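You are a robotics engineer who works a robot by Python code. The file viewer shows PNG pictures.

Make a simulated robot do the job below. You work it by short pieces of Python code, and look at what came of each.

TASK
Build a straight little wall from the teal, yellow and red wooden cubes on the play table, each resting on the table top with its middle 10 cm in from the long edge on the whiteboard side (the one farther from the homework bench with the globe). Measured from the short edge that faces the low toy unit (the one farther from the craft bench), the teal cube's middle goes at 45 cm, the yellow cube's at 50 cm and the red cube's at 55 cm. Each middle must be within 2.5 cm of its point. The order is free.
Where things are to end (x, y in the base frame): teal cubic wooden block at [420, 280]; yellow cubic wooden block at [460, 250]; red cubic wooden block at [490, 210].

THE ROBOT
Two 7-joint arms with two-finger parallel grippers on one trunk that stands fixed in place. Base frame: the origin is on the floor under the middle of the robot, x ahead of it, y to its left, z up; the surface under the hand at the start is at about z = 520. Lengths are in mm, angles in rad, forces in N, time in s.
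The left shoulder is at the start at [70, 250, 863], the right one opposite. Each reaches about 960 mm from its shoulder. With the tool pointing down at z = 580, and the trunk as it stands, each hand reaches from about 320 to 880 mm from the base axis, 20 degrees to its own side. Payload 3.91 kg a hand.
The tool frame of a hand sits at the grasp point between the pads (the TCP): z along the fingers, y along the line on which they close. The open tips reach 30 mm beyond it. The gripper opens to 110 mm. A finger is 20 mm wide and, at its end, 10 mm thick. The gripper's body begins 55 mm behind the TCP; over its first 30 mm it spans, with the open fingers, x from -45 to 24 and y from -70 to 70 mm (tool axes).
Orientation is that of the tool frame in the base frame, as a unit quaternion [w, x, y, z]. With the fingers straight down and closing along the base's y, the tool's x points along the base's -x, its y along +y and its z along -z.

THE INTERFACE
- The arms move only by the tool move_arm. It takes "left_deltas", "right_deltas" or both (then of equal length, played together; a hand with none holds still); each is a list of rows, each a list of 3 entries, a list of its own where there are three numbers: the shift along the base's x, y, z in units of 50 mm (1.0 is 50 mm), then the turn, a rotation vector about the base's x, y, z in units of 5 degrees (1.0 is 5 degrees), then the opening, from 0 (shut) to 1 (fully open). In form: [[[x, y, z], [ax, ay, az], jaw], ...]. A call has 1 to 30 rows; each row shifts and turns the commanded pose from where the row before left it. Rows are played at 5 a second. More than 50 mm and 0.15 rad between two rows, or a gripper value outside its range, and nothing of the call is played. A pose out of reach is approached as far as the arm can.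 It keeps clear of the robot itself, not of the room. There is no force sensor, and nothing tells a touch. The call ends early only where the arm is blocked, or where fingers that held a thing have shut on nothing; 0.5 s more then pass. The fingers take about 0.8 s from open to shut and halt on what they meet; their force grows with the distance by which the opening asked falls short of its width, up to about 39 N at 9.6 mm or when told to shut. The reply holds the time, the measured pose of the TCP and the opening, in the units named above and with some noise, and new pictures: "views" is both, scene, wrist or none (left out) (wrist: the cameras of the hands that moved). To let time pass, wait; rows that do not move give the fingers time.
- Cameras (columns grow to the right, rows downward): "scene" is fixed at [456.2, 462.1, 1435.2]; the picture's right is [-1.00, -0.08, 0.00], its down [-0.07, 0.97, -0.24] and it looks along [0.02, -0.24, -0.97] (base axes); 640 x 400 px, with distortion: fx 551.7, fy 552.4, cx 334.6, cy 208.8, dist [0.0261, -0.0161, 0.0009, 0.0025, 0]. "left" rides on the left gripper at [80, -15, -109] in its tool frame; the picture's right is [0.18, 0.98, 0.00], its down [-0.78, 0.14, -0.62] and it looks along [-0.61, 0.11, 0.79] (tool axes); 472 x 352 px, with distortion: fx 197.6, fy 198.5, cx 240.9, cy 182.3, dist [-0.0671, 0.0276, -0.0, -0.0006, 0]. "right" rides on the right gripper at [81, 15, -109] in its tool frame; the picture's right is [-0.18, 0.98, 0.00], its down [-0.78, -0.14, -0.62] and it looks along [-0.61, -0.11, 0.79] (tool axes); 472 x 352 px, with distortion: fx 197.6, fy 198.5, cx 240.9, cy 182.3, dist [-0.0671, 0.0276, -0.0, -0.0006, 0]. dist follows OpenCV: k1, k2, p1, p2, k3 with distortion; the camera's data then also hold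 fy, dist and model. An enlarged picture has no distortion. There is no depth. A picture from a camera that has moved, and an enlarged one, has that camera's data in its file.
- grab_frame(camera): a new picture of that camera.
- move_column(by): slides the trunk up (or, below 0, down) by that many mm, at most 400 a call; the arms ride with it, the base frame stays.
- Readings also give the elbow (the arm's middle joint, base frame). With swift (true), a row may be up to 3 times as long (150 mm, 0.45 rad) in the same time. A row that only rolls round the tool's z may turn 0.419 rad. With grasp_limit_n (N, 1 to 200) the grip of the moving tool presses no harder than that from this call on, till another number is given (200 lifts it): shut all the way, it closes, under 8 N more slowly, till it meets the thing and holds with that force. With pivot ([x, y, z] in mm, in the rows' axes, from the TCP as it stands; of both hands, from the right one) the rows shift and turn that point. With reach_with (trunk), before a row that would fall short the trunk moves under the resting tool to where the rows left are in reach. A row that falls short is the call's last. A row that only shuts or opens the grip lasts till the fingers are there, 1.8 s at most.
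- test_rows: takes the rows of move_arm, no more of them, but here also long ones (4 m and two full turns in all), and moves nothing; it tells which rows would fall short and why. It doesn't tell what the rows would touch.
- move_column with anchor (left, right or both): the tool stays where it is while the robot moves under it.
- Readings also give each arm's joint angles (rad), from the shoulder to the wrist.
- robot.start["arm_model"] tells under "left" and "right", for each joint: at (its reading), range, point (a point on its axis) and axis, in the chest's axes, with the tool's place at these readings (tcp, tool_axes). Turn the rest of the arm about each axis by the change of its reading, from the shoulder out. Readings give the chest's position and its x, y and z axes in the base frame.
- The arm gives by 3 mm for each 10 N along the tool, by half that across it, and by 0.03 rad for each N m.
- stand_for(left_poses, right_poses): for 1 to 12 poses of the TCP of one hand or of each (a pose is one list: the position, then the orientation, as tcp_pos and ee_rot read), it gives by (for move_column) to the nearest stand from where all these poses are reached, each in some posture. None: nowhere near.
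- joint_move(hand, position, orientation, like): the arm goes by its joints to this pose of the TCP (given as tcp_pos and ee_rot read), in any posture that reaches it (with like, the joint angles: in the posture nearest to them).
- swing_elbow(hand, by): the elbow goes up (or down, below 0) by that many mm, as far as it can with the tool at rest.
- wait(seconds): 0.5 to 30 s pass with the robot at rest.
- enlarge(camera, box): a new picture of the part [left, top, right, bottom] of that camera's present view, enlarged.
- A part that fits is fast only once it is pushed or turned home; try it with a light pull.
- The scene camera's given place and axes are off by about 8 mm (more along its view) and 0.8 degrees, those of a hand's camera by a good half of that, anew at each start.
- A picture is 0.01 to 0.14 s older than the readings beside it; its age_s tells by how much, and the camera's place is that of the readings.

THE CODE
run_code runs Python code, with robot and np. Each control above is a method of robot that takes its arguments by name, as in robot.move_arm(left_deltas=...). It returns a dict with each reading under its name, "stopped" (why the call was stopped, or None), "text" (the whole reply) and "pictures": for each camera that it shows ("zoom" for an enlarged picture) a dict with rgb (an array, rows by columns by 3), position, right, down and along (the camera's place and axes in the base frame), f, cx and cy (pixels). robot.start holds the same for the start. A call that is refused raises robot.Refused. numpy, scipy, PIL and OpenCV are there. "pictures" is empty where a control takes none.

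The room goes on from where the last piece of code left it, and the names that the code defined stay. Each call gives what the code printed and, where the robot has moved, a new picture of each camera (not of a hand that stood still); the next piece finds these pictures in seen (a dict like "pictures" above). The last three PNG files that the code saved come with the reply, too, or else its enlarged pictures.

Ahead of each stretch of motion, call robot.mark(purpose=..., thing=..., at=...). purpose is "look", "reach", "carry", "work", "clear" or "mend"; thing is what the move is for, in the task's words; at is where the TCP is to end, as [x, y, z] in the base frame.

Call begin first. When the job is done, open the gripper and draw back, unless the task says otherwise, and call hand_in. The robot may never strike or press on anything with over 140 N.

Request:
begin()

```text
The code runs in /workdir/runs/start0.
time_s: 0.0
left_tcp_pos: [425.1, 554.1, 768.2]
left_ee_rot: [0.0, 0.0, 1.0, 0.0]
left_finger_gap: 110.0
left_joint angles: [-0.049, 1.485, 0.374, 1.913, 1.599, -1.904, 0.328]
left_elbow: [85.9, 649.6, 831.8]
right_tcp_pos: [565.0, 101.4, 745.9]
right_ee_rot: [0.0, 0.0, 1.0, 0.001]
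right_finger_gap: 110.3
right_joint angles: [1.351, -0.031, -1.082, 1.415, 1.246, -2.011, 1.318]
right_elbow: [463.0, -221.0, 785.0]
trunk travel left (down, up): [-298.0, 642.0]
chest position: [-1.0, -1.8, 864.2]
chest axes: [[1.0, 0.0, 0.0004], [0.0, 1.0, 0.0014], [-0.0004, -0.0014, 1.0]]
at 0 s; pictures: scene, right, left
```

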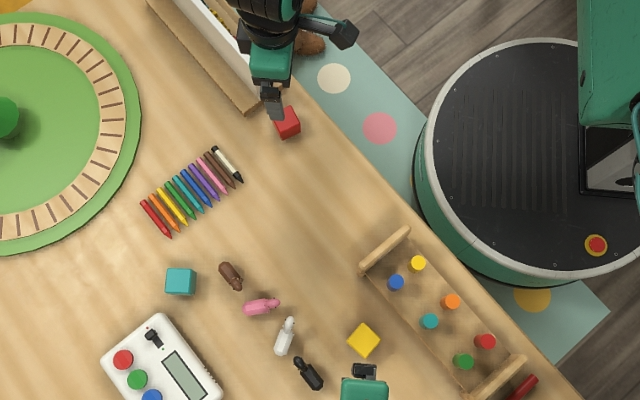

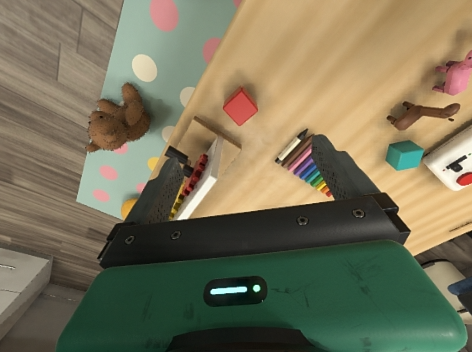

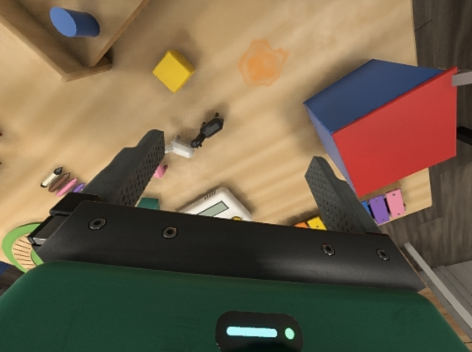

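```python
import cv2, pickle
from PIL import Image
print(robot.start.keys())
for k,p in robot.start['pictures'].items():
    print(k,{a:b for a,b in p.items() if a!='rgb'})
print(robot.start['arm_model'])
S=robot.start['pictures']
for k in S: Image.fromarray(S[k]['rgb']).resize((S[k]['rgb'].shape[1]*2,S[k]['rgb'].shape[0]*2),Image.LANCZOS).save(f's_{k}.png')
```

```text
dict_keys(['stopped', 'text', 'time_s', 'left_tcp_pos', 'left_ee_rot', 'left_finger_gap', 'left_joint angles', 'left_elbow', 'right_tcp_pos', 'right_ee_rot', 'right_finger_gap', 'right_joint angles', 'right_elbow', 'trunk travel left (down, up)', 'chest position', 'chest axes', 'pictures', 'arm_model'])
scene {'position': array([ 456.2,  462.1, 1435.2]), 'right': array([-0.997 , -0.0769,  0.    ]), 'down': array([-0.0746,  0.967 , -0.2437]), 'along': array([ 0.0187, -0.243 , -0.9698]), 'f': 551.7, 'cx': 334.6, 'cy': 208.8, 'fy': 552.4, 'dist': array([ 0.0261, -0.0161,  0.0009,  0.0025,  0.    ]), 'model': 'radial', 'age_s': 0.093}
right {'position': array([485.4, 115.2, 856.4]), 'right': array([ 1.786e-01,  9.839e-01, -5.000e-04]), 'down': array([ 0.7758, -0.1404,  0.6152]), 'along': array([ 0.6052, -0.1102, -0.7884]), 'f': 197.6, 'cx': 240.9, 'cy': 182.3, 'fy': 198.5, 'dist': array([-0.0671,  0.0276, -0.    , -0.0006,  0.    ]), 'model': 'radial', 'age_s': 0.101}
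left {'position': array([343.6, 540.1, 877. ]), 'right': array([-0.1767,  0.9843,  0.001 ]), 'down': array([0.7749, 0.1385, 0.6168]), 'along': array([ 0.6069,  0.1098, -0.7871]), 'f': 197.6, 'cx': 240.9, 'cy': 182.3, 'fy': 198.5, 'dist': array([-0.0671,  0.0276, -0.    , -0.0006,  0.    ]), 'model': 'radial', 'age_s': 0.067}
{'left': {'at': [-0.04974, 1.48545, 0.37367, 1.91253, 1.5989, -1.90381, 0.32777], 'range': [[-1.15192, 2.96706], [-0.40143, 2.56563], [-2.56563, 2.56563], [0.03491, 2.51327], [-2.86234, 2.86234], [-2.00713, 2.00713], [-3.00197, 3.00197]], 'point': [[70.3, 175.6, -0.5], [70.3, 251.2, -0.6], [69.8, 370.7, -11.0], [87.6, 650.3, -28.9], [199.8, 633.3, 10.4], [424.9, 556.7, 92.7], [424.9, 556.6, 37.7]], 'axis': [[0.0, -1.0, 0.0014], [0.9987, -0.0001, -0.05], [0.0043, -0.9962, 0.0865], [0.3182, -0.0806, -0.9446], [-0.8946, 0.3042, -0.3273], [-0.3225, -0.9466, 0.0019], [0.0002, 0.0019, 1.0]], 'slides': [False, False, False, False, False, False, False], 'tcp': [424.8, 556.4, -97.3], 'tool_axes': [[-1.0, 0.0006, 0.0002], [0.0006, 1.0, -0.0019], [-0.0002, -0.0019, -1.0]]}, 'right': {'at': [1.35001, -0.03089, -1.08158, 1.41476, 1.24651, -2.0101, 1.31737], 'range': [[-1.15192, 2.96706], [-0.40143, 2.56563], [-2.56563, 2.56563], [0.03491, 2.51327], [-2.86234, 2.86234], [-2.00713, 2.00713], [-3.00197, 3.00197]], 'point': [[70.3, -173.2, 0.0], [70.3, -248.8, 0.1], [187.4, -245.2, -26.2], [461.9, -218.9, -78.4], [507.9, -117.3, -34.0], [565.0, 103.4, 72.6], [565.0, 103.3, 17.6]], 'axis': [[0.0, -1.0, 0.0014], [-0.2193, -0.0013, -0.9757], [0.9752, 0.0306, -0.2193], [0.2077, -0.4686, 0.8586], [0.2271, 0.8769, 0.4236], [0.968, -0.2508, 0.0], [-0.0004, -0.0017, -1.0]], 'slides': [False, False, False, False, False, False, False], 'tcp': [564.9, 103.0, -117.4], 'tool_axes':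 [[-1.0, 0.0001, 0.0004], [0.0001, 1.0, -0.0017], [-0.0004, -0.0017, -1.0]]}}
at 0 s; pictures: s_scene.png, s_right.png, s_left.png
```

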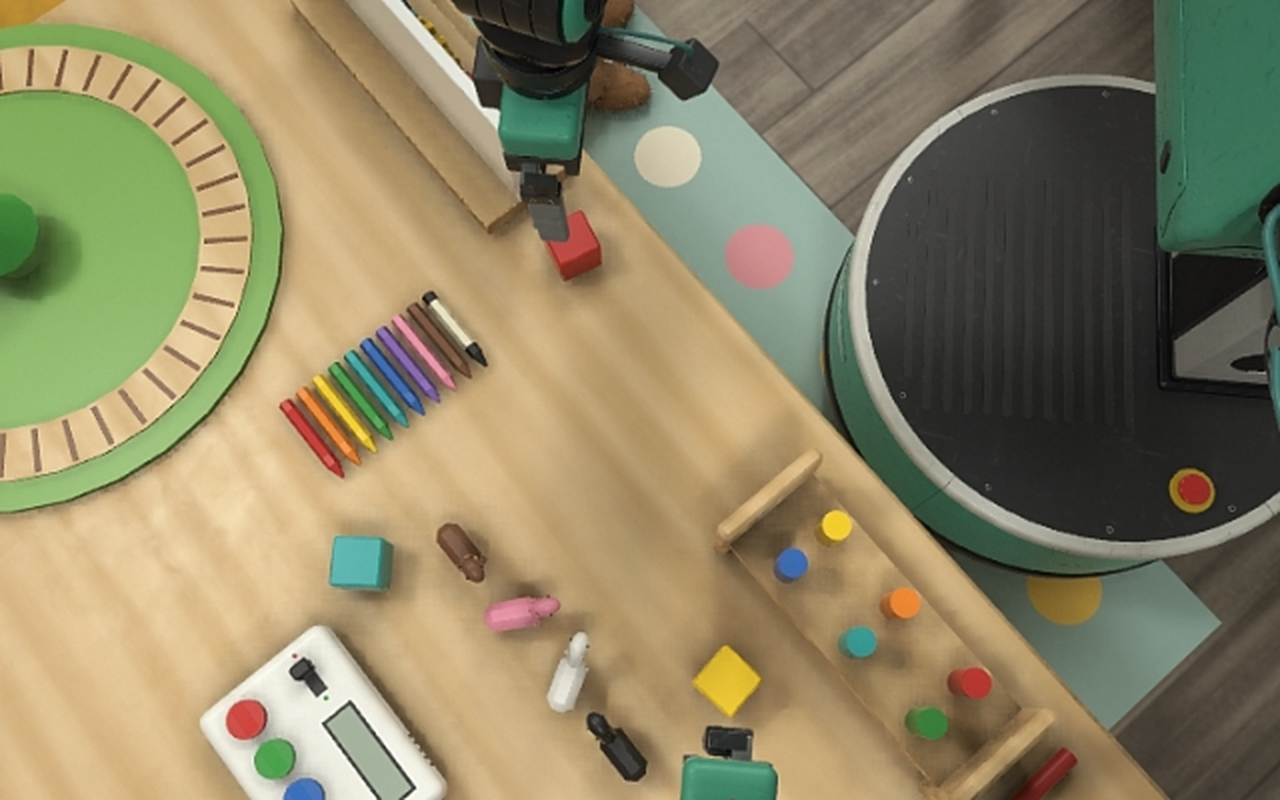

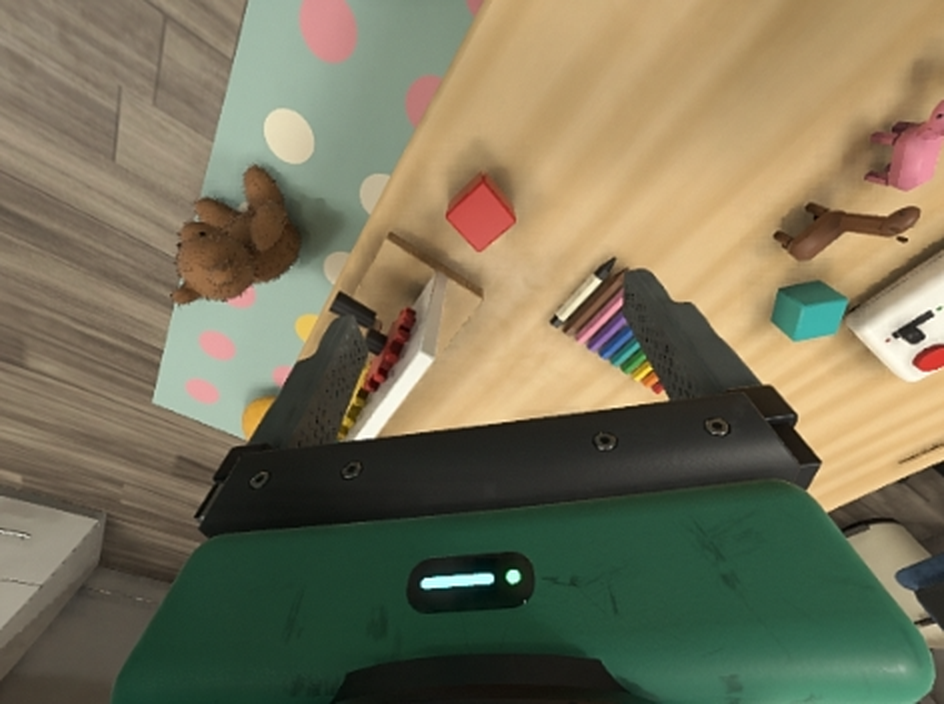

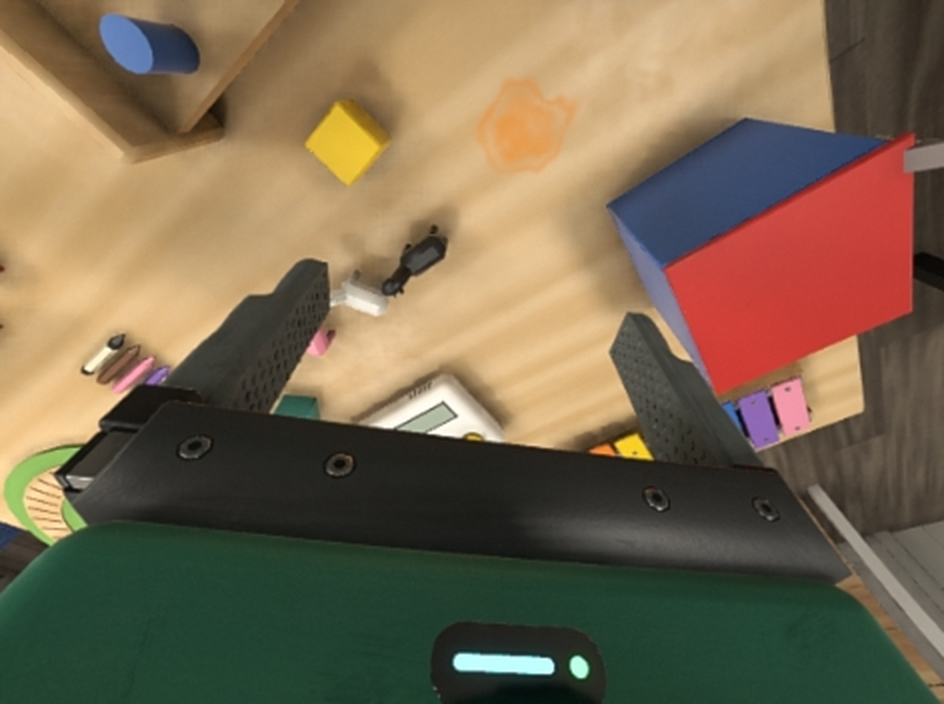

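```python
Z={}
for n,b in dict(red=[258,92,318,152],teal=[150,252,210,312],yel=[334,310,394,370]).items():
    r=robot.enlarge(camera='scene',box=b); Z[n]=r['pictures']['zoom']; print(n,Z[n]['rgb'].shape,{a:b for a,b in Z[n].items() if a!='rgb'})
```

```text
red (397, 640, 3) {'position': array([ 456.2,  462.1, 1435.2]), 'right': array([-0.997 , -0.0769,  0.    ]), 'down': array([-0.0746,  0.967 , -0.2437]), 'along': array([ 0.0187, -0.243 , -0.9698]), 'f': 3656.4, 'cx': 628.8, 'cy': 772.9, 'age_s': 0.093}
teal (397, 640, 3) {'position': array([ 456.2,  462.1, 1435.2]), 'right': array([-0.997 , -0.0769,  0.    ]), 'down': array([-0.0746,  0.967 , -0.2437]), 'along': array([ 0.0187, -0.243 , -0.9698]), 'f': 3656.4, 'cx': 1344.0, 'cy': -285.3, 'age_s': 0.093}
yel (397, 640, 3) {'position': array([ 456.2,  462.1, 1435.2]), 'right': array([-0.997 , -0.0769,  0.    ]), 'down': array([-0.0746,  0.967 , -0.2437]), 'along': array([ 0.0187, -0.243 , -0.9698]), 'f': 3666.7, 'cx': 125.4, 'cy': -670.6, 'age_s': 0.093}
at 0 s; pictures: 002_zoom.png, 003_zoom.png, 004_zoom.png
```

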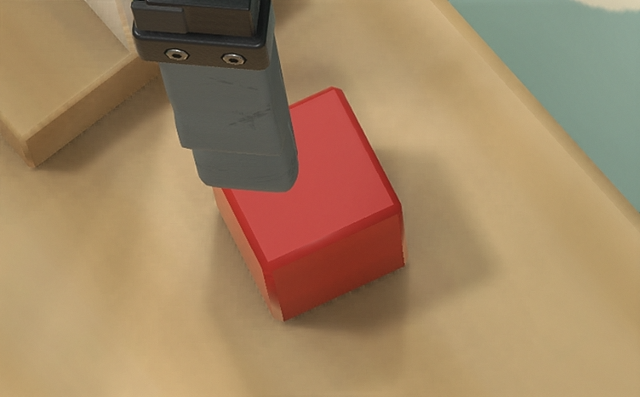

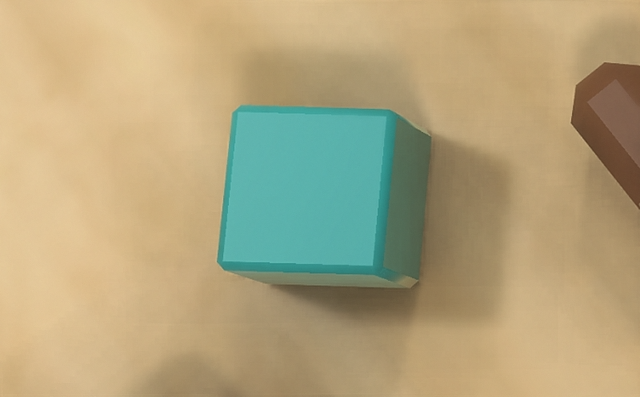

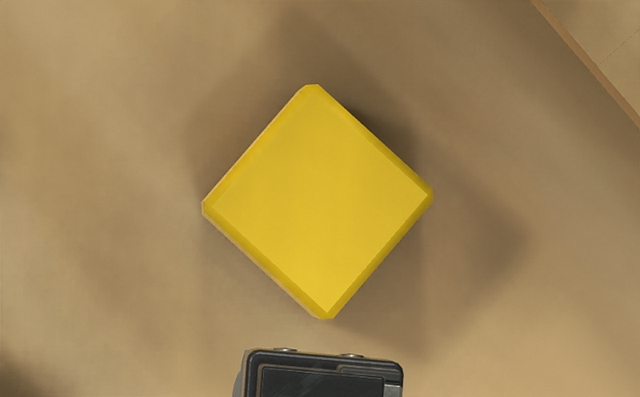

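```python
def ray(p,u,v):
    if 'dist' in p and p.get('dist') is not None:
        K=np.array([[p['f'],0,p['cx']],[0,p.get('fy',p['f']),p['cy']],[0,0,1]])
        x,y=cv2.undistortPointsIter(np.array([[[u,v]]],float),K,np.array(p['dist']),None,None,(3,100,1e-9))[0,0]
    else:
        x,y=(u-p['cx'])/p['f'],(v-p['cy'])/p.get('fy',p['f'])
    d=np.array(p['along'])+x*np.array(p['right'])+y*np.array(p['down'])
    return np.array(p['position']),d/np.linalg.norm(d)
def onz(p,u,v,z):
    o,d=ray(p,u,v); return o+d*(z-o[2])/d[2]
def proj(p,X):
    X=np.atleast_2d(np.array(X,float))-p['position']
    c=np.stack([X@p['right'],X@p['down'],X@p['along']],1)
    K=np.array([[p['f'],0,p['cx']],[0,p.get('fy',p['f']),p['cy']],[0,0,1]])
    d=p.get('dist'); d=np.zeros(5) if d is None else np.array(d)
    return cv2.projectPoints(c,np.zeros(3),np.zeros(3),K,d)[0][:,0]
np.set_printoptions(precision=1,suppress=True)
C=dict(red=[(339,86),(403,208),(268,273)],teal=[(234,105),(395,110),(381,276),(217,269)],yel=[(311,80),(436,196),(326,323),(200,208)])
for n in C:
    P=np.array([onz(Z[n],*c,560) for c in C[n]])
    print(n,P, (P[0]+P[2])/2,[ (round(np.linalg.norm(P[i+1]-P[i]),1),round(np.degrees(np.arctan2(*(P[i+1]-P[i])[1::-1])),1)) for i in range(len(P)-1)])
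print(onz(Z['red'],284,321,520),onz(Z['red'],405,265,520))
print(onz(Z['teal'],431,134,520),onz(Z['teal'],417,288,520))
for uv in [(590,158),(700,287),(830,425),(1000,620),(1160,797)]: print(onz(S['scene'],uv[0]/2,uv[1]/2,520))
for n,c,b in [('redR','right',[210,76,270,136]),('tealR','right',[375,125,435,185]),('yelL','left',[144,40,204,100])]:
    r=robot.enlarge(camera=c,box=b); Z[n]=r['pictures']['zoom']
```

```text
red [[562.   65.6 560. ]
 [542.4  98.1 560. ]
 [575.2 118.5 560. ]] [568.6  92.1 560. ] [(np.float64(38.0), np.float64(121.2)), (np.float64(38.6), np.float64(31.9))]
teal [[731.6 359.8 560. ]
 [692.9 358.  560. ]
 [690.7 397.5 560. ]
 [729.8 398.9 560. ]] [711.2 378.7 560. ] [(np.float64(38.8), np.float64(-177.4)), (np.float64(39.6), np.float64(93.2)), (np.float64(39.1), np.float64(2.0))]
yel [[415.8 420.1 560. ]
 [385.2 444.2 560. ]
 [408.8 474.6 560. ]
 [439.6 451.2 560. ]] [412.3 447.4 560. ] [(np.float64(39.0), np.float64(141.8)), (np.float64(38.5), np.float64(52.1)), (np.float64(38.7), np.float64(-37.3))]
[575.  116.1 520. ] [544.3  97.7 520. ]
[693.9 358.5 520. ] [692.1 396.8 520. ]
[564.4  -3.8 520. ]
[455.9 112.5 520. ]
[336.7 228.7 520. ]
[192.6 381.1 520. ]
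[ 69.1 507.2 520. ]
at 0 s; pictures: 005_zoom.png, 006_zoom.png, 007_zoom.png
```

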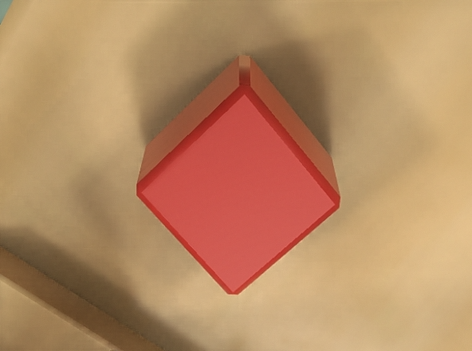

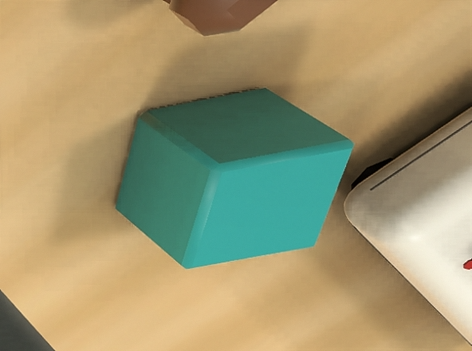

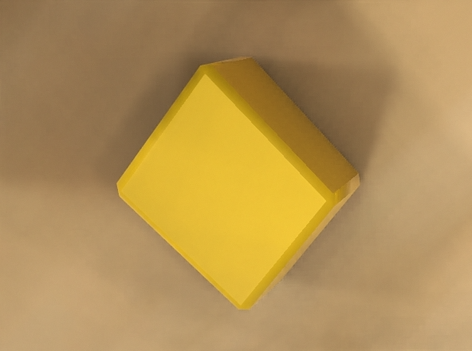

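```python
C.update(redR=[(245,80),(341,201),(233,297),(134,189)],tealR=[(215,166),(355,141),(316,247),(185,269)],yelL=[(203,63),(336,200),(244,313),(115,190)])
for z in (555,560):
  for n in ['redR','tealR','yelL']:
    P=np.array([onz(Z[n],*c,z) for c in C[n]])
    print(z,n,P[:,:2].tolist() and P.mean(0),[ (round(float(np.linalg.norm(P[(i+1)%4]-P[i])),1),round(float(np.degrees(np.arctan2(*(P[(i+1)%4]-P[i])[1::-1]))),1)) for i in range(4)])
def tri(rs):
    A=np.zeros((3,3));b=np.zeros(3)
    for o,d in rs:
        M=np.eye(3)-np.outer(d,d);A+=M;b+=M@o
    X=np.linalg.solve(A,b); return X,[round(float(np.linalg.norm(np.cross(X-o,d))),1) for o,d in rs]
for uv in [(484,0),(440,90),(392,180),(350,260),(310,335)]: print('R edge',onz(S['right'],uv[0]/2,uv[1]/2,520))
for uv in [(824,0),(835,130),(858,340),(863,413),(780,440)]: print('L edge',onz(S['left'],uv[0]/2,uv[1]/2,520))
def topview(p,z,x0=150,x1=900,y0=-100,y1=700,s=1.3):
    ys=np.arange(y1,y0,-1/s); xs=np.arange(x1,x0,-1/s)
    X,Y=np.meshgrid(xs,ys,indexing='ij')
    uv=proj(p,np.stack([X.ravel(),Y.ravel(),np.full(X.size,z)],1)).astype(np.float32).reshape(*X.shape,2)
    im=cv2.remap(p['rgb'],uv[...,0],uv[...,1],cv2.INTER_CUBIC).copy()
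    f=lambda x,y:(int((y1-y)*s),int((x1-x)*s))
    for x in range((x0//100+1)*100,x1,100):
        cv2.line(im,f(x,y0),f(x,y1),(0,0,0),1); cv2.putText(im,f'x{x}',f(x+3,y1-3),0,0.45,(0,0,200),1)
    for y in range((y0//100+1)*100,y1,100):
        cv2.line(im,f(x0,y),f(x1,y),(0,0,0),1); cv2.putText(im,f'y{y}',f(x1-15,y-3),0,0.45,(0,0,200),1)
    for t,c in [((420,280),(0,200,200)),((460,250),(255,255,0)),((490,210),(255,0,0))]: cv2.circle(im,f(*t),6,c,-1)
    return im
Image.fromarray(topview(S['scene'],520)).save('top.png')
```

```text
555 redR [578.9  97.3 555. ] [(39.0, 30.4), (38.9, -57.7), (39.2, -149.0), (39.3, 122.0)]
555 tealR [722.2 389.1 555. ] [(38.8, 92.5), (39.6, 4.6), (39.0, -87.5), (39.6, -175.6)]
555 yelL [409.9 449.  555. ] [(40.8, 53.4), (40.8, -37.0), (40.6, -127.6), (40.1, 143.2)]
560 redR [577.4  97.6 560. ] [(38.3, 30.4), (38.3, -57.7), (38.5, -149.0), (38.6, 122.0)]
560 tealR [718.3 384.6 560. ] [(38.1, 92.5), (38.9, 4.6), (38.3, -87.5), (38.9, -175.6)]
560 yelL [408.9 450.4 560. ] [(40.1, 53.4), (40.2, -37.0), (40.0, -127.6), (39.5, 143.2)]
R edge [452.5 122.6 520. ]
R edge [494.8  83.1 520. ]
R edge [546.9  30.7 520. ]
R edge [604.9 -27.7 520. ]
R edge [674.1 -99.3 520. ]
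L edge [268.4 764.3 520. ]
L edge [332.6 828.8 520. ]
L edge [ 508.5 1006.1  520. ]
L edge [ 609.7 1104.1  520. ]
L edge [ 677. 1026.  520.]
at 0 s; pictures: top.png
```

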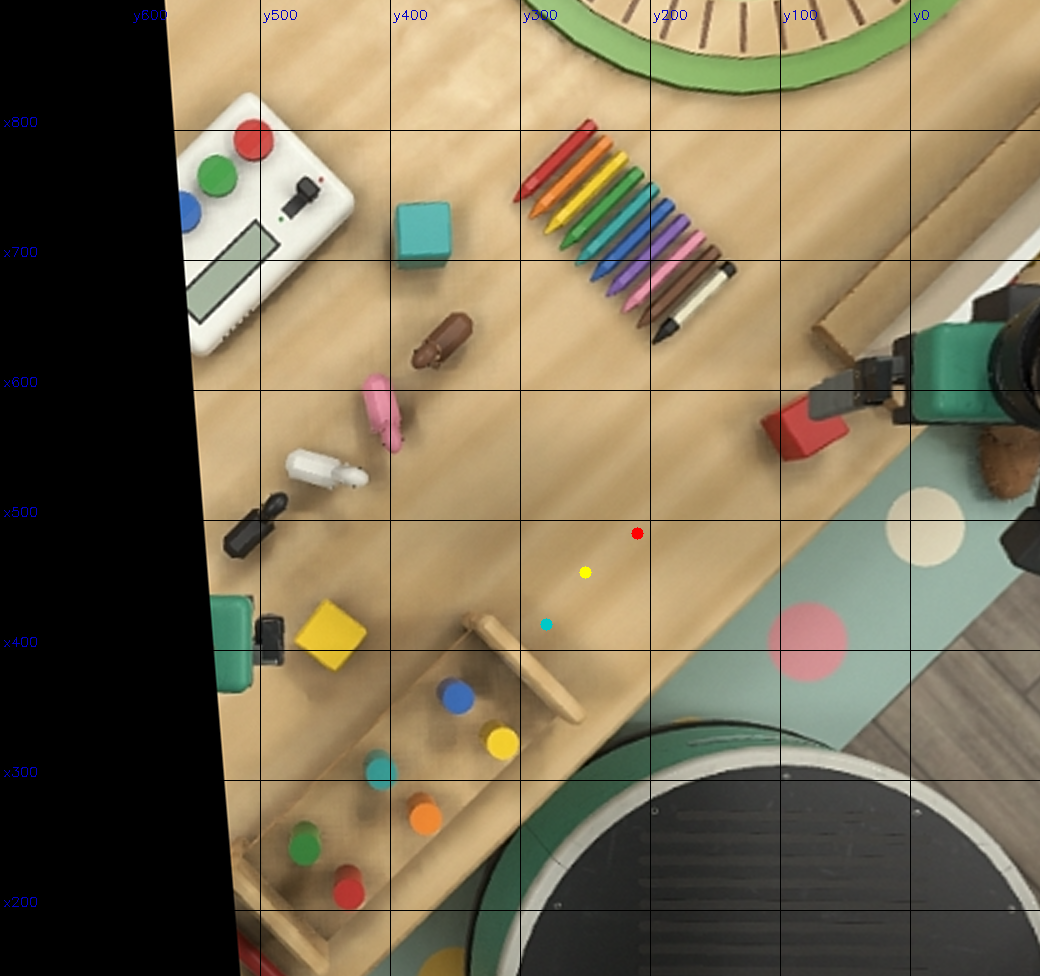

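```python
for n,c,b in [('benchS','scene',[335,215,495,335]),('benchL','left',[0,0,160,110]),('horseR','right',[365,30,472,150])]:
    r=robot.enlarge(camera=c,box=b); Z[n]=r['pictures']['zoom']
```

```text
at 0 s; pictures: 008_zoom.png, 009_zoom.png, 010_zoom.png
```

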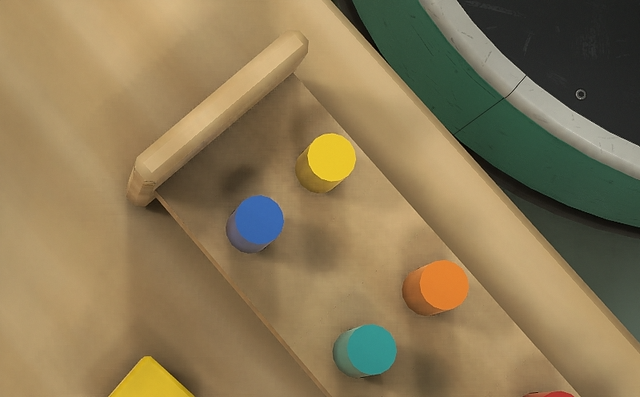

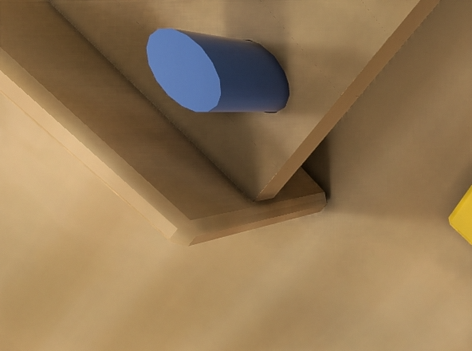

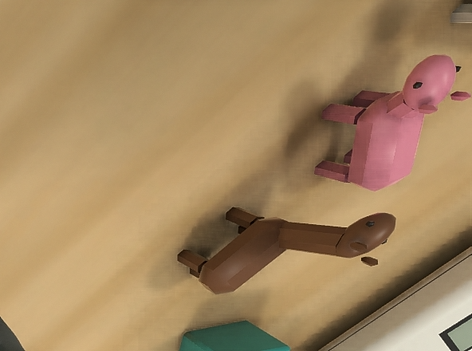

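```python
for n,c,b in [('gearS','scene',[170,0,370,145]),('gearR','right',[150,90,280,225]),('horseS','scene',[130,240,310,360])]:
    r=robot.enlarge(camera=c,box=b); Z[n]=r['pictures']['zoom']
```

```text
at 0 s; pictures: 011_zoom.png, 012_zoom.png, 013_zoom.png
```

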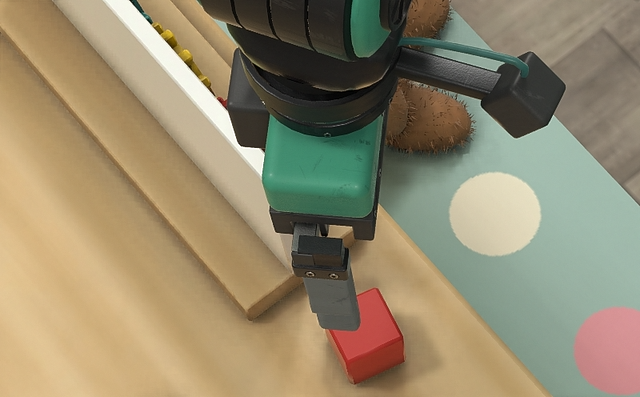

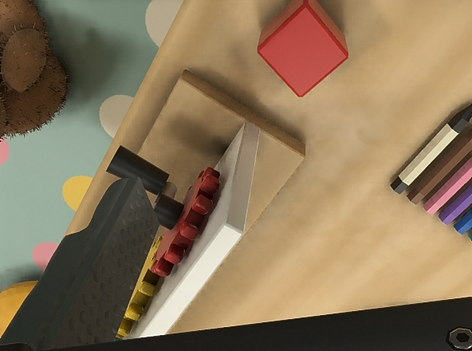

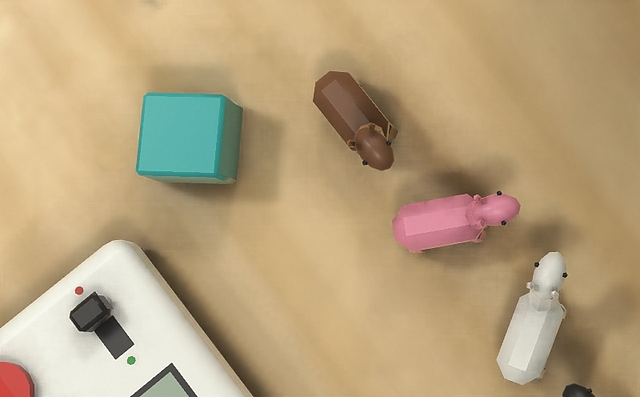

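```python
ea=np.array([0.698,-0.716,0]);en=np.array([0.716,0.698,0])
def rep(n,X): print(n,X[0],X[1],'a',round(X[0]@ea),'n',round(X[0]@en))
rep('bluepeg top',tri([ray(Z['benchS'],259,219),ray(Z['benchL'],184,70)]))
rep('board top corner',tri([ray(Z['benchS'],144,168),ray(Z['benchL'],181,232)]))
rep('board bottom corner',tri([ray(Z['benchS'],140,205),ray(Z['benchL'],326,198)]))
rep('plank corner',tri([ray(Z['benchS'],157,191),ray(Z['benchL'],257,197)]))
for i,j in [(0,3),(1,0),(2,1),(3,2)]: rep('yel',tri([ray(Z['yel'],*C['yel'][i]),ray(Z['yelL'],*C['yelL'][j])]))
for i,j in [(0,3),(1,0),(2,1)]: rep('red',tri([ray(Z['red'],*C['red'][i]),ray(Z['redR'],*C['redR'][j])]))
for i,j in [(0,3),(1,0),(2,1),(3,2)]: rep('teal',tri([ray(Z['teal'],*C['teal'][i]),ray(Z['tealR'],*C['tealR'][j])]))
rep('giraffe head',tri([ray(Z['horseS'],376,149),ray(Z['horseR'],370,232)]))
rep('giraffe rear',tri([ray(Z['horseS'],328,86),ray(Z['horseR'],215,283)]))
rep('pig head',tri([ray(Z['horseS'],500,208),ray(Z['horseR'],430,82)]))
# vertical edges
def vert(p,bot,zb,top):
    B=onz(p,*bot,zb);o,d=ray(p,*top);t=((B-o)[:2]@d[:2])/(d[:2]@d[:2]);return B,o+t*d
print('panel',vert(Z['gearR'],(258,127),532,(243,231)))
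print('board',vert(Z['benchL'],(326,203),520,(183,236)))
for uv in [(185,72),(304,153)]: print('gear base',onz(Z['gearR'],*uv,530))
```

```text
bluepeg top [370.2 359.4 619.7] [2.7, 2.7] a 1 n 516
board top corner [423.6 341.  622.7] [2.0, 2.0] a 52 n 541
board bottom corner [421.7 345.4 522.6] [0.8, 0.8] a 47 n 543
plank corner [415.5 344.9 577.4] [1.5, 1.5] a 43 n 538
yel [415.  419.4 550.4] [0.4, 0.4] a -11 n 590
yel [383.3 443.4 547.8] [1.1, 1.1] a -50 n 584
yel [408.1 475.  543. ] [0.2, 0.2] a -55 n 624
yel [439.7 451.3 550. ] [0.4, 0.4] a -16 n 630
red [560.8  76.8 587.8] [2.5, 2.5] a 336 n 455
red [543.1 105.9 581.3] [2.9, 2.9] a 303 n 463
red [575.2 124.1 577.8] [2.7, 2.7] a 313 n 498
teal [730.1 360.1 568.3] [1.2, 1.2] a 252 n 774
teal [692.5 358.1 567.4] [1.7, 1.7] a 227 n 746
teal [691.5 397.  565.6] [2.4, 2.4] a 198 n 772
teal [729.1 398.7 567. ] [1.6, 1.6] a 224 n 800
giraffe head [613.2 380.9 594.3] [2.2, 2.2] a 155 n 705
giraffe rear [647.4 348.5 555.7] [2.6, 2.6] a 202 n 707
pig head [558.4 401.3 568.3] [3.8, 3.8] a 102 n 680
panel (array([630.6,  56.3, 532. ]), array([631. ,  57.3, 651.8]))
board (array([424.1, 343. , 520. ]), array([422.5, 342.3, 625.5]))
gear base [585.4  18.2 530. ]
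gear base [657.2  83.9 530. ]
at 0 s; pictures: none, as the robot has not moved
```

```python
from scipy.spatial.transform import Rotation as R, Slerp
def q2R(q): return R.from_quat([q[1],q[2],q[3],q[0]])
def R2q(r): q=r.as_quat(); return [q[3],q[0],q[1],q[2]]
R0=q2R([0,0,1,0])
def ori(xdeg,lean=0):
    # tool x heading xdeg; lean>0: the wrist leans toward the camera side
    return R.from_euler('z',xdeg-180,degrees=True)*R0*R.from_euler('y',-lean,degrees=True)
print(ori(90,10).as_matrix().round(2).tolist())
state={h:dict(p=np.array(robot.start[h+'_tcp_pos']),r=q2R(robot.start[h+'_ee_rot']),j=1.0) for h in ('left','right')}
def longrows(h,poses):
    p,r=state[h]['p'],state[h]['r'];rows=[]
    for P,Q in poses:
        rows.append([((np.array(P)-p)/50).tolist(),(np.degrees((Q*r.inv()).as_rotvec())/5).tolist(),0.6]);p,r=np.array(P,float),Q
    return rows
print(robot.test_rows(right_deltas=longrows('right',[((570,107,640),ori(121,8)),((576,97,557),ori(121,8)),((570,107,600),ori(121,8)),((493,211,600),ori(134,8)),((493,211,557),ori(134,8)),((493,211,640),ori(134,8)),((450,0,720),ori(150,0))]))['text'])
print(robot.test_rows(left_deltas=longrows('left',[((410,450,650),ori(143)),((410,450,557),ori(143)),((410,450,690),ori(143)),((458,247,690),ori(134)),((458,247,557),ori(134)),((458,247,660),ori(134)),((714,381,660),ori(93)),((714,381,557),ori(93)),((714,381,660),ori(93)),((423,283,660),ori(134)),((423,283,557),ori(134)),((423,283,700),ori(134))]))['text'])
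im=Z['gearS']['rgb'].copy();T=np.array(robot.start['right_tcp_pos'])+[-6,-4,0]
for x in (-45,-65,24):
  for z in (-55,-85,-110,-140):
    for y,c in ((70,(255,0,0)),(20,(255,255,0))):
        u=proj(Z['gearS'],T+R0.apply([x,y,z]))[0];cv2.circle(im,(int(u[0]),int(u[1])),2,c,-1)
for x in(-10,10):
    u=proj(Z['gearS'],T+R0.apply([x,65,30]))[0];cv2.circle(im,(int(u[0]),int(u[1])),2,(0,0,255),-1)
u=proj(Z['gearS'],T+R0.apply([81,15,-109]))[0];cv2.circle(im,(int(u[0]),int(u[1])),2,(0,0,255),-1)
Image.fromarray(im).resize((1280,794)).save('o.png')
```

```text
[[-0.0, 1.0, 0.0], [0.98, 0.0, -0.17], [-0.17, -0.0, -0.98]]
every row is in reach
left hand would fall short: row 8, 9 (row 8: joint 1, 2 at its end (1 is at the shoulder); short by 75.0 mm and 0.0 rad; another posture of the arm reaches the last pose; with reach_with the robot looks for a place from which the rows are in reach)
at 0 s; pictures: scene, o.png
```

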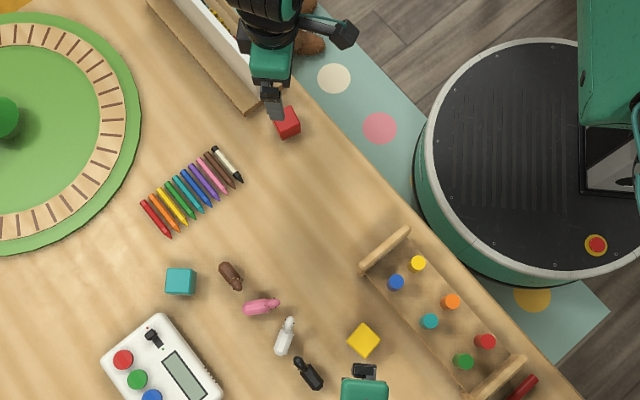

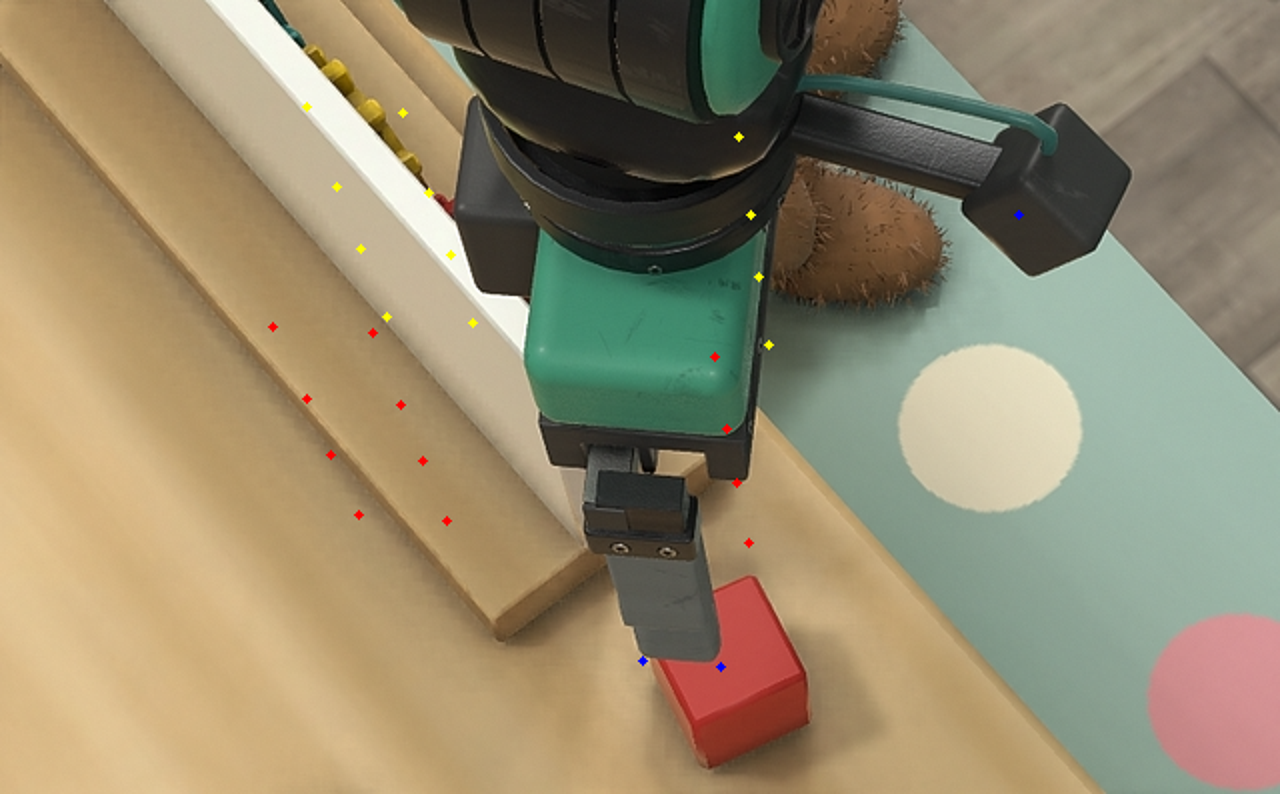

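```python
def T(h,poses): return robot.test_rows(**{h+'_deltas':longrows(h,poses)})['text']
def yel(l=0): return [((410,450,650),ori(143,l)),((410,450,557),ori(143,l)),((410,450,690),ori(143,l)),((458,247,690),ori(134,l)),((458,247,557),ori(134,l)),((458,247,670),ori(134,l))]
def teal(l=0,a=93): return [((714,381,660),ori(a,l)),((714,381,557),ori(a,l)),((714,381,660),ori(a,l)),((423,283,660),ori(134,l)),((423,283,557),ori(134,l)),((423,283,690),ori(134,l))]
print('teal first',T('left',teal()+yel()))
print('teal first lean',T('left',teal(-8)+yel()))
for l in (-15,-8,8): print('yel first',l,T('left',yel()+teal(l)))
print('yel first 183',T('left',yel()+teal(0,183)))
print(robot.stand_for(left_poses=[list(p)+R2q(r) for p,r in yel()+teal()])['text'])
```

```text
teal first every row is in reach
teal first lean every row is in reach
yel first -15 left hand would fall short: row 7, 8, 9 (row 7: joint 1, 2 at its end (1 is at the shoulder); short by 9.0 mm and 0.017 rad; another posture of the arm reaches the last pose; with reach_with the robot looks for a place from which the rows are in reach)
yel first -8 left hand would fall short: row 8, 9 (row 8: joint 1, 2 at its end (1 is at the shoulder); short by 93.0 mm and 0.0 rad; another posture of the arm reaches the last pose; with reach_with the robot looks for a place from which the rows are in reach)
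yel first 8 left hand would fall short: row 8, 9 (row 8: joint 1, 2 at its end (1 is at the shoulder); short by 63.0 mm and 0.0 rad; another posture of the arm reaches the last pose; with reach_with the robot looks for a place from which the rows are in reach)
yel first 183 left hand would fall short: row 8, 9 (row 8: joint 1, 2 at its end (1 is at the shoulder); short by 74.0 mm and 0.0 rad; another posture of the arm reaches the last pose; with reach_with the robot looks for a place from which the rows are in reach)
by: 0.0
at 0 s; pictures: scene
```

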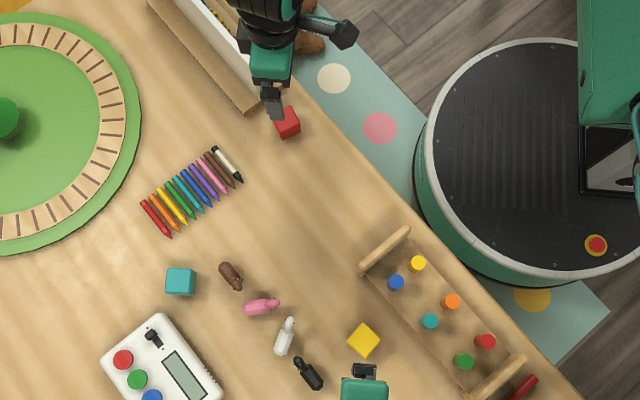

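```python
def plan(h,wps,rot=None,jaw=None,vmax=40,acc=12,blend=40,rspan=(0,1),jspan=(0,1),vend=3):
    s=state[h];P=[s['p']]+[np.array(w,float) for w in wps]
    pts=[P[0]]
    for i in range(1,len(P)-1):
        a,b,c=P[i-1],P[i],P[i+1];la,lc=np.linalg.norm(b-a),np.linalg.norm(c-b)
        bl=blend[i-1] if hasattr(blend,'__len__') else blend
        A=b+(a-b)/la*min(bl,la*(0.95 if i==1 else .5));Cc=b+(c-b)/lc*min(bl,lc*(0.95 if i==len(P)-2 else .5))
        pts+=[(1-t)**2*A+2*t*(1-t)*b+t*t*Cc for t in np.linspace(0,1,15)]
    pts.append(P[-1]);pts=np.array(pts)
    L=np.r_[0,np.cumsum(np.linalg.norm(np.diff(pts,axis=0),axis=1))]
    rot=s['r'] if rot is None else rot; jaw=s['j'] if jaw is None else jaw
    rv=(rot*s['r'].inv()).as_rotvec()
    ss=np.linspace(0,L[-1],600);v=np.minimum(vmax,np.minimum(np.sqrt(9+2*acc*ss),np.sqrt(vend**2+2*acc*0.7*(L[-1]-ss))))
    tt=np.r_[0,np.cumsum(np.diff(ss)/((v[1:]+v[:-1])/2))]
    sm=lambda u,sp:(lambda w:w*w*(3-2*w)*.5+.5*w)(np.clip((u-sp[0])/(sp[1]-sp[0]),0,1))
    for n in range(max(2,int(np.ceil(tt[-1]))),31):
        u=np.linspace(0,1,n+1);d=np.interp(u*tt[-1],tt,ss)
        w=sm(u,rspan)
        if np.diff(w).max()*np.linalg.norm(rv)<0.145: break
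    X=np.stack([np.interp(d,L,pts[:,k]) for k in range(3)],1);J=s['j']+(jaw-s['j'])*sm(u,jspan)
    rows=[[((X[i+1]-X[i])/50).tolist(),(np.degrees(rv*(w[i+1]-w[i]))/5).tolist(),float(np.clip(J[i+1],0,1))] for i in range(n)]
    return rows,dict(p=P[-1],r=rot,j=jaw),X
def go(h,wps,rot=None,jaw=None,views='none',extra={},**k):
    rows,new,X=plan(h,wps,rot,jaw,**k)
    t=robot.test_rows(**{h+'_deltas':rows})['text']
    assert 'every row is in reach' in t,t
    r=robot.move_arm(**{h+'_deltas':rows},views=views,**extra);state[h]=new
    print(len(rows),'rows',r['stopped'],r[h+'_tcp_pos'],'err',np.array(r[h+'_tcp_pos'])-new['p'],np.degrees((q2R(r[h+'_ee_rot'])*new['r'].inv()).as_rotvec()),'gap',r[h+'_finger_gap'],'elbow',r[h+'_elbow'],r[h+'_joint angles'])
    return r
def grip(h,j,**k):
    r=robot.move_arm(**{h+'_deltas':[[[0,0,0],[0,0,0],j]]},**k);state[h]['j']=j
    print(r['stopped'],r[h+'_tcp_pos'],'gap',r[h+'_finger_gap']);return r
robot.mark(purpose='reach',thing='red cube',at=[574,98,557])
r=go('right',[(573,100,620)],ori(121,4),0.64,rspan=(0,.85))
Z['red2']=robot.enlarge(camera='right',box=[180,70,300,160])['pictures']['zoom']
```

```text
11 rows None [573.9, 101.0, 619.7] err [ 0.9  1.  -0.3] [ 0.1 -0.   0.1] gap 70.1 elbow [464.1, -239.9, 783.7] [1.361, 0.03, -1.438, 1.391, 1.292, -1.707, 2.36]
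at 3 s; pictures: scene, right, 027_zoom.png
```

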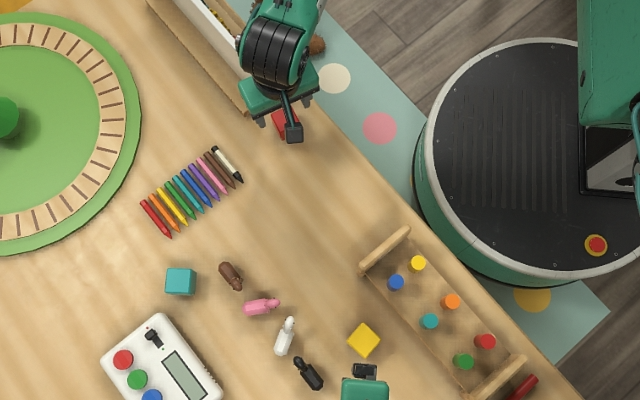

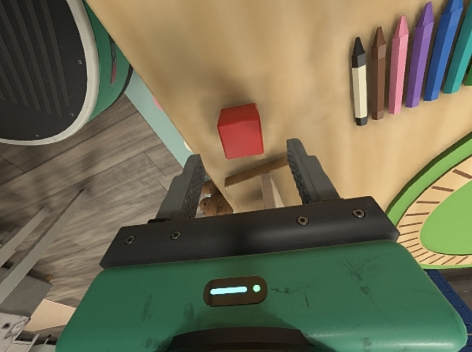

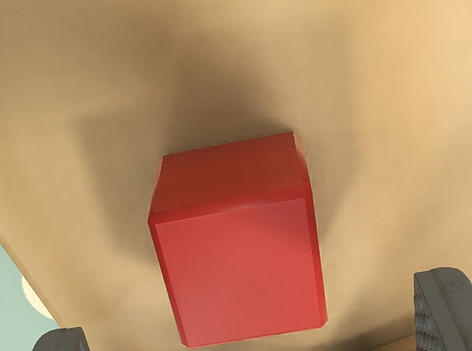

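```python
C['red2']=[(146,217),(311,189),(329,325),(182,350)]
def quad(n,zs=(555,560,565)):
  for z in zs:
    P=np.array([onz(Z[n],*c,z) for c in C[n]])
    print(z,n,P.mean(0),[ (round(float(np.linalg.norm(P[(i+1)%4]-P[i])),1),round(float(np.degrees(np.arctan2(*(P[(i+1)%4]-P[i])[1::-1]))),1)) for i in range(4)])
quad('red2')
for i in range(4): rep('red',tri([ray(Z['red2'],*C['red2'][i]),ray(Z['redR'],*C['redR'][i])]))
print(onz(Z['red2'],163,155,520),onz(Z['red2'],293,131,520))
```

```text
555 red2 [577.  94. 555.] [(39.4, 30.6), (38.2, -58.3), (40.2, -148.0), (39.1, 120.5)]
560 red2 [575.9  96.6 560. ] [(38.2, 30.6), (37.1, -58.3), (39.0, -148.0), (38.0, 120.5)]
565 red2 [574.8  99.3 565. ] [(37.0, 30.6), (35.9, -58.3), (37.8, -148.0), (36.8, 120.5)]
red [549.8 104.3 563. ] [0.2, 0.2] a 309 n 466
red [582.2 123.5 563.2] [0.4, 0.4] a 318 n 503
red [602.6  91.4 561.3] [0.9, 0.9] a 355 n 495
red [569.4  72.1 563.1] [0.8, 0.8] a 346 n 458
[551.5 102.2 520. ] [582.  120.5 520. ]
at 3 s; pictures: none, as the robot has not moved
```

```python
robot.mark(purpose='reach',thing='red cube',at=[575,97,558])
r=go('right',[(574.8,97.2,558)])
r=grip('right',0,grasp_limit_n=20)
```

```text
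5 rows None [573.9, 98.4, 558.2] err [-0.9  1.2  0.2] [ 0.1 -0.   0.1] gap 70.1 elbow [453.6, -241.5, 754.0] [1.29, 0.033, -1.499, 1.358, 1.234, -1.621, 2.34]
None [573.8, 98.0, 558.2] gap 0.0
at 8 s; pictures: scene, right
```

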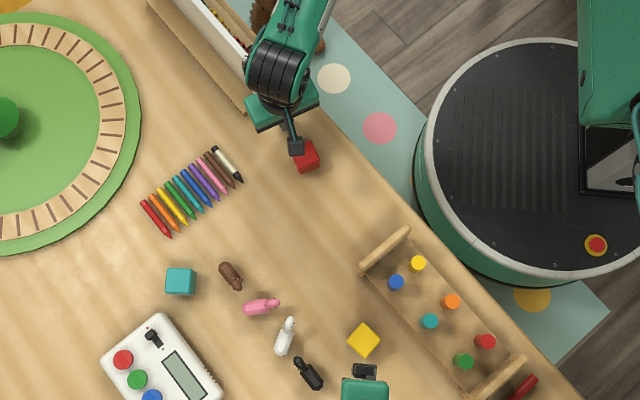

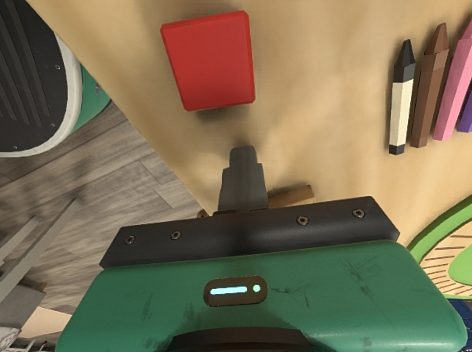

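```python
Z['red3']=robot.enlarge(camera='right',box=[130,0,290,120])['pictures']['zoom']
Z['red3S']=robot.enlarge(camera='scene',box=[265,115,335,185])['pictures']['zoom']
g=robot.grab_frame(camera='scene')['pictures']['scene']
d=np.abs(g['rgb'].astype(int)-S['scene']['rgb']).max(2)
Image.fromarray(np.clip(d*3,0,255).astype(np.uint8)).save('diff.png')
Image.fromarray(Z['red3']['rgb']).save('a.png');Image.fromarray(Z['red3S']['rgb']).save('b.png')
```

```text
at 8 s; pictures: diff.png, a.png, b.png
```

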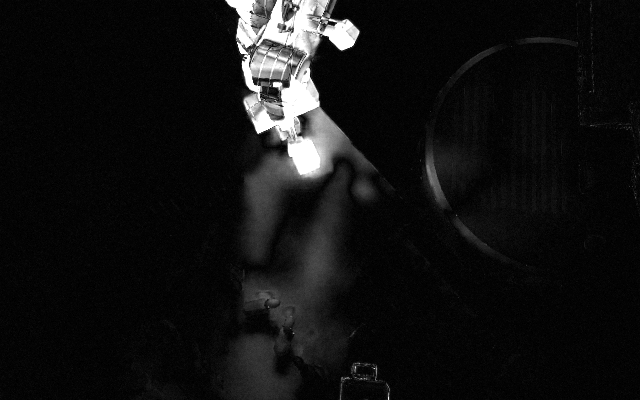

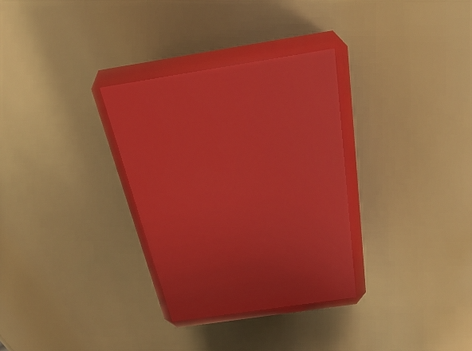

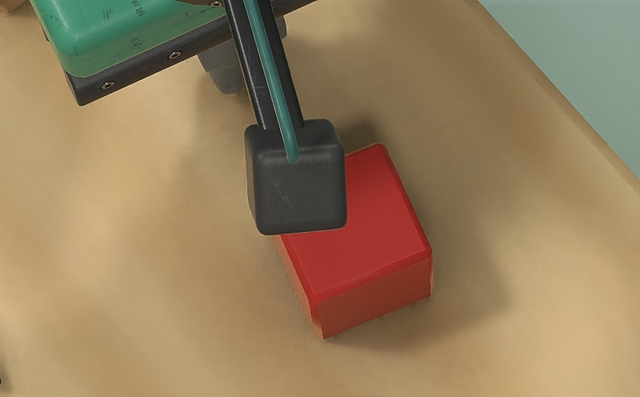

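```python
C['red3']=[(90,73),(346,29),(367,302),(168,327)]
quad('red3')
P=np.array([onz(Z['red3S'],*c,560) for c in [(383,142),(434,255),(311,302)]]);print(P,(P[0]+P[2])/2)
print(state['right']['r'].inv().apply(np.mean([onz(Z['red3'],*c,560) for c in C['red3']],0)-state['right']['p']))
```

```text
555 red3 [538.  154.1 555. ] [(38.8, 28.2), (39.4, -61.7), (39.4, -152.2), (39.1, 117.4)]
560 red3 [538.2 155.2 560. ] [(37.0, 28.2), (37.5, -61.7), (37.6, -152.2), (37.2, 117.4)]
565 red3 [538.4 156.3 565. ] [(35.2, 28.2), (35.7, -61.7), (35.8, -152.2), (35.4, 117.4)]
[[521.8 126.7 560. ]
 [503.7 160.9 560. ]
 [538.5 178.2 560. ]] [530.1 152.4 560. ]
[68.2 -1.5 -6.8]
at 8 s; pictures: none, as the robot has not moved
```

```python
robot.mark(purpose='mend',thing='red cube',at=[537,155,556])
r=grip('right',0.68)
r=go('right',[(537.2,155.2,556)],ori(118,4))
```

```text
None [573.9, 98.8, 557.9] gap 75.3
5 rows None [537.1, 153.8, 557.7] err [-0.1 -1.4  1.7] [-0.1 -0.1  0.1] gap 75.3 elbow [449.1, -194.1, 748.2] [1.274, -0.087, -1.508, 1.326, 1.218, -1.637, 2.482]
at 10 s; pictures: scene, right
```

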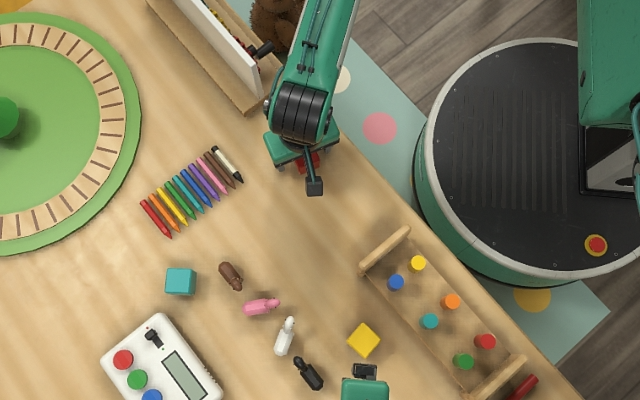

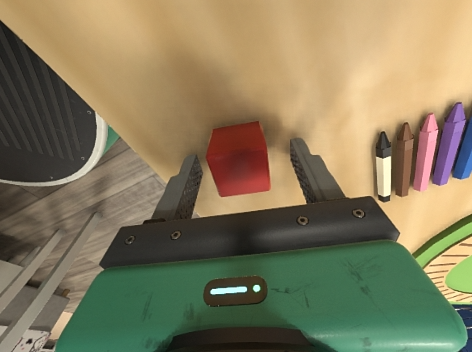

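```python
Z['red4']=robot.enlarge(camera='right',box=[170,105,320,215])['pictures']['zoom']
```

```text
at 10 s; pictures: 040_zoom.png
```

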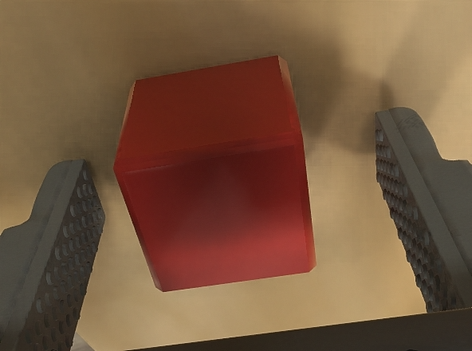

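```python
C['red4']=[(112,166),(302,132),(317,271),(158,292)]
quad('red4')
tcp=np.array(r['right_tcp_pos']);Rr=q2R(r['right_ee_rot'])
print(proj(Z['red4'],[tcp+Rr.apply([x,y,30]) for y in(-37.6,37.6) for x in(10,-10)]))
print(onz(Z['red4'],135,81,520),onz(Z['red4'],281,55,520))
for i in range(4): rep('red',tri([ray(Z['red3'],*C['red3'][i]),ray(Z['red4'],*C['red4'][i])]))
```

```text
555 red4 [536.8 155.9 555. ] [(39.6, 29.2), (39.4, -61.9), (39.5, -152.3), (38.4, 118.1)]
560 red4 [535.5 159.8 560. ] [(37.7, 29.2), (37.5, -61.9), (37.6, -152.3), (36.6, 118.1)]
565 red4 [534.2 163.7 565. ] [(35.8, 29.2), (35.7, -61.9), (35.8, -152.3), (34.7, 118.1)]
[[ 71.5 157.2]
 [ 95.1 219.2]
 [364.5 109.1]
 [367.4 177.9]]
[511.5 165.2 520. ] [543.7 182.4 520. ]
red [510.7 161.7 552.3] [0.3, 0.3] a 241 n 478
red [546.1 180.7 551.3] [0.1, 0.1] a 252 n 517
red [565.3 144.8 551.4] [0.0, 0.0] a 291 n 506
red [529.2 125.7 551.3] [0.1, 0.1] a 279 n 467
at 10 s; pictures: none, as the robot has not moved
```

```python
robot.mark(purpose='mend',thing='red cube',at=[537,155,556])
r=grip('right',0,grasp_limit_n=20)
Z['red5']=robot.enlarge(camera='right',box=[170,105,320,215])['pictures']['zoom']
```

```text
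None [535.9, 154.5, 557.1] gap 39.1
at 12 s; pictures: scene, right, 042_zoom.png
```

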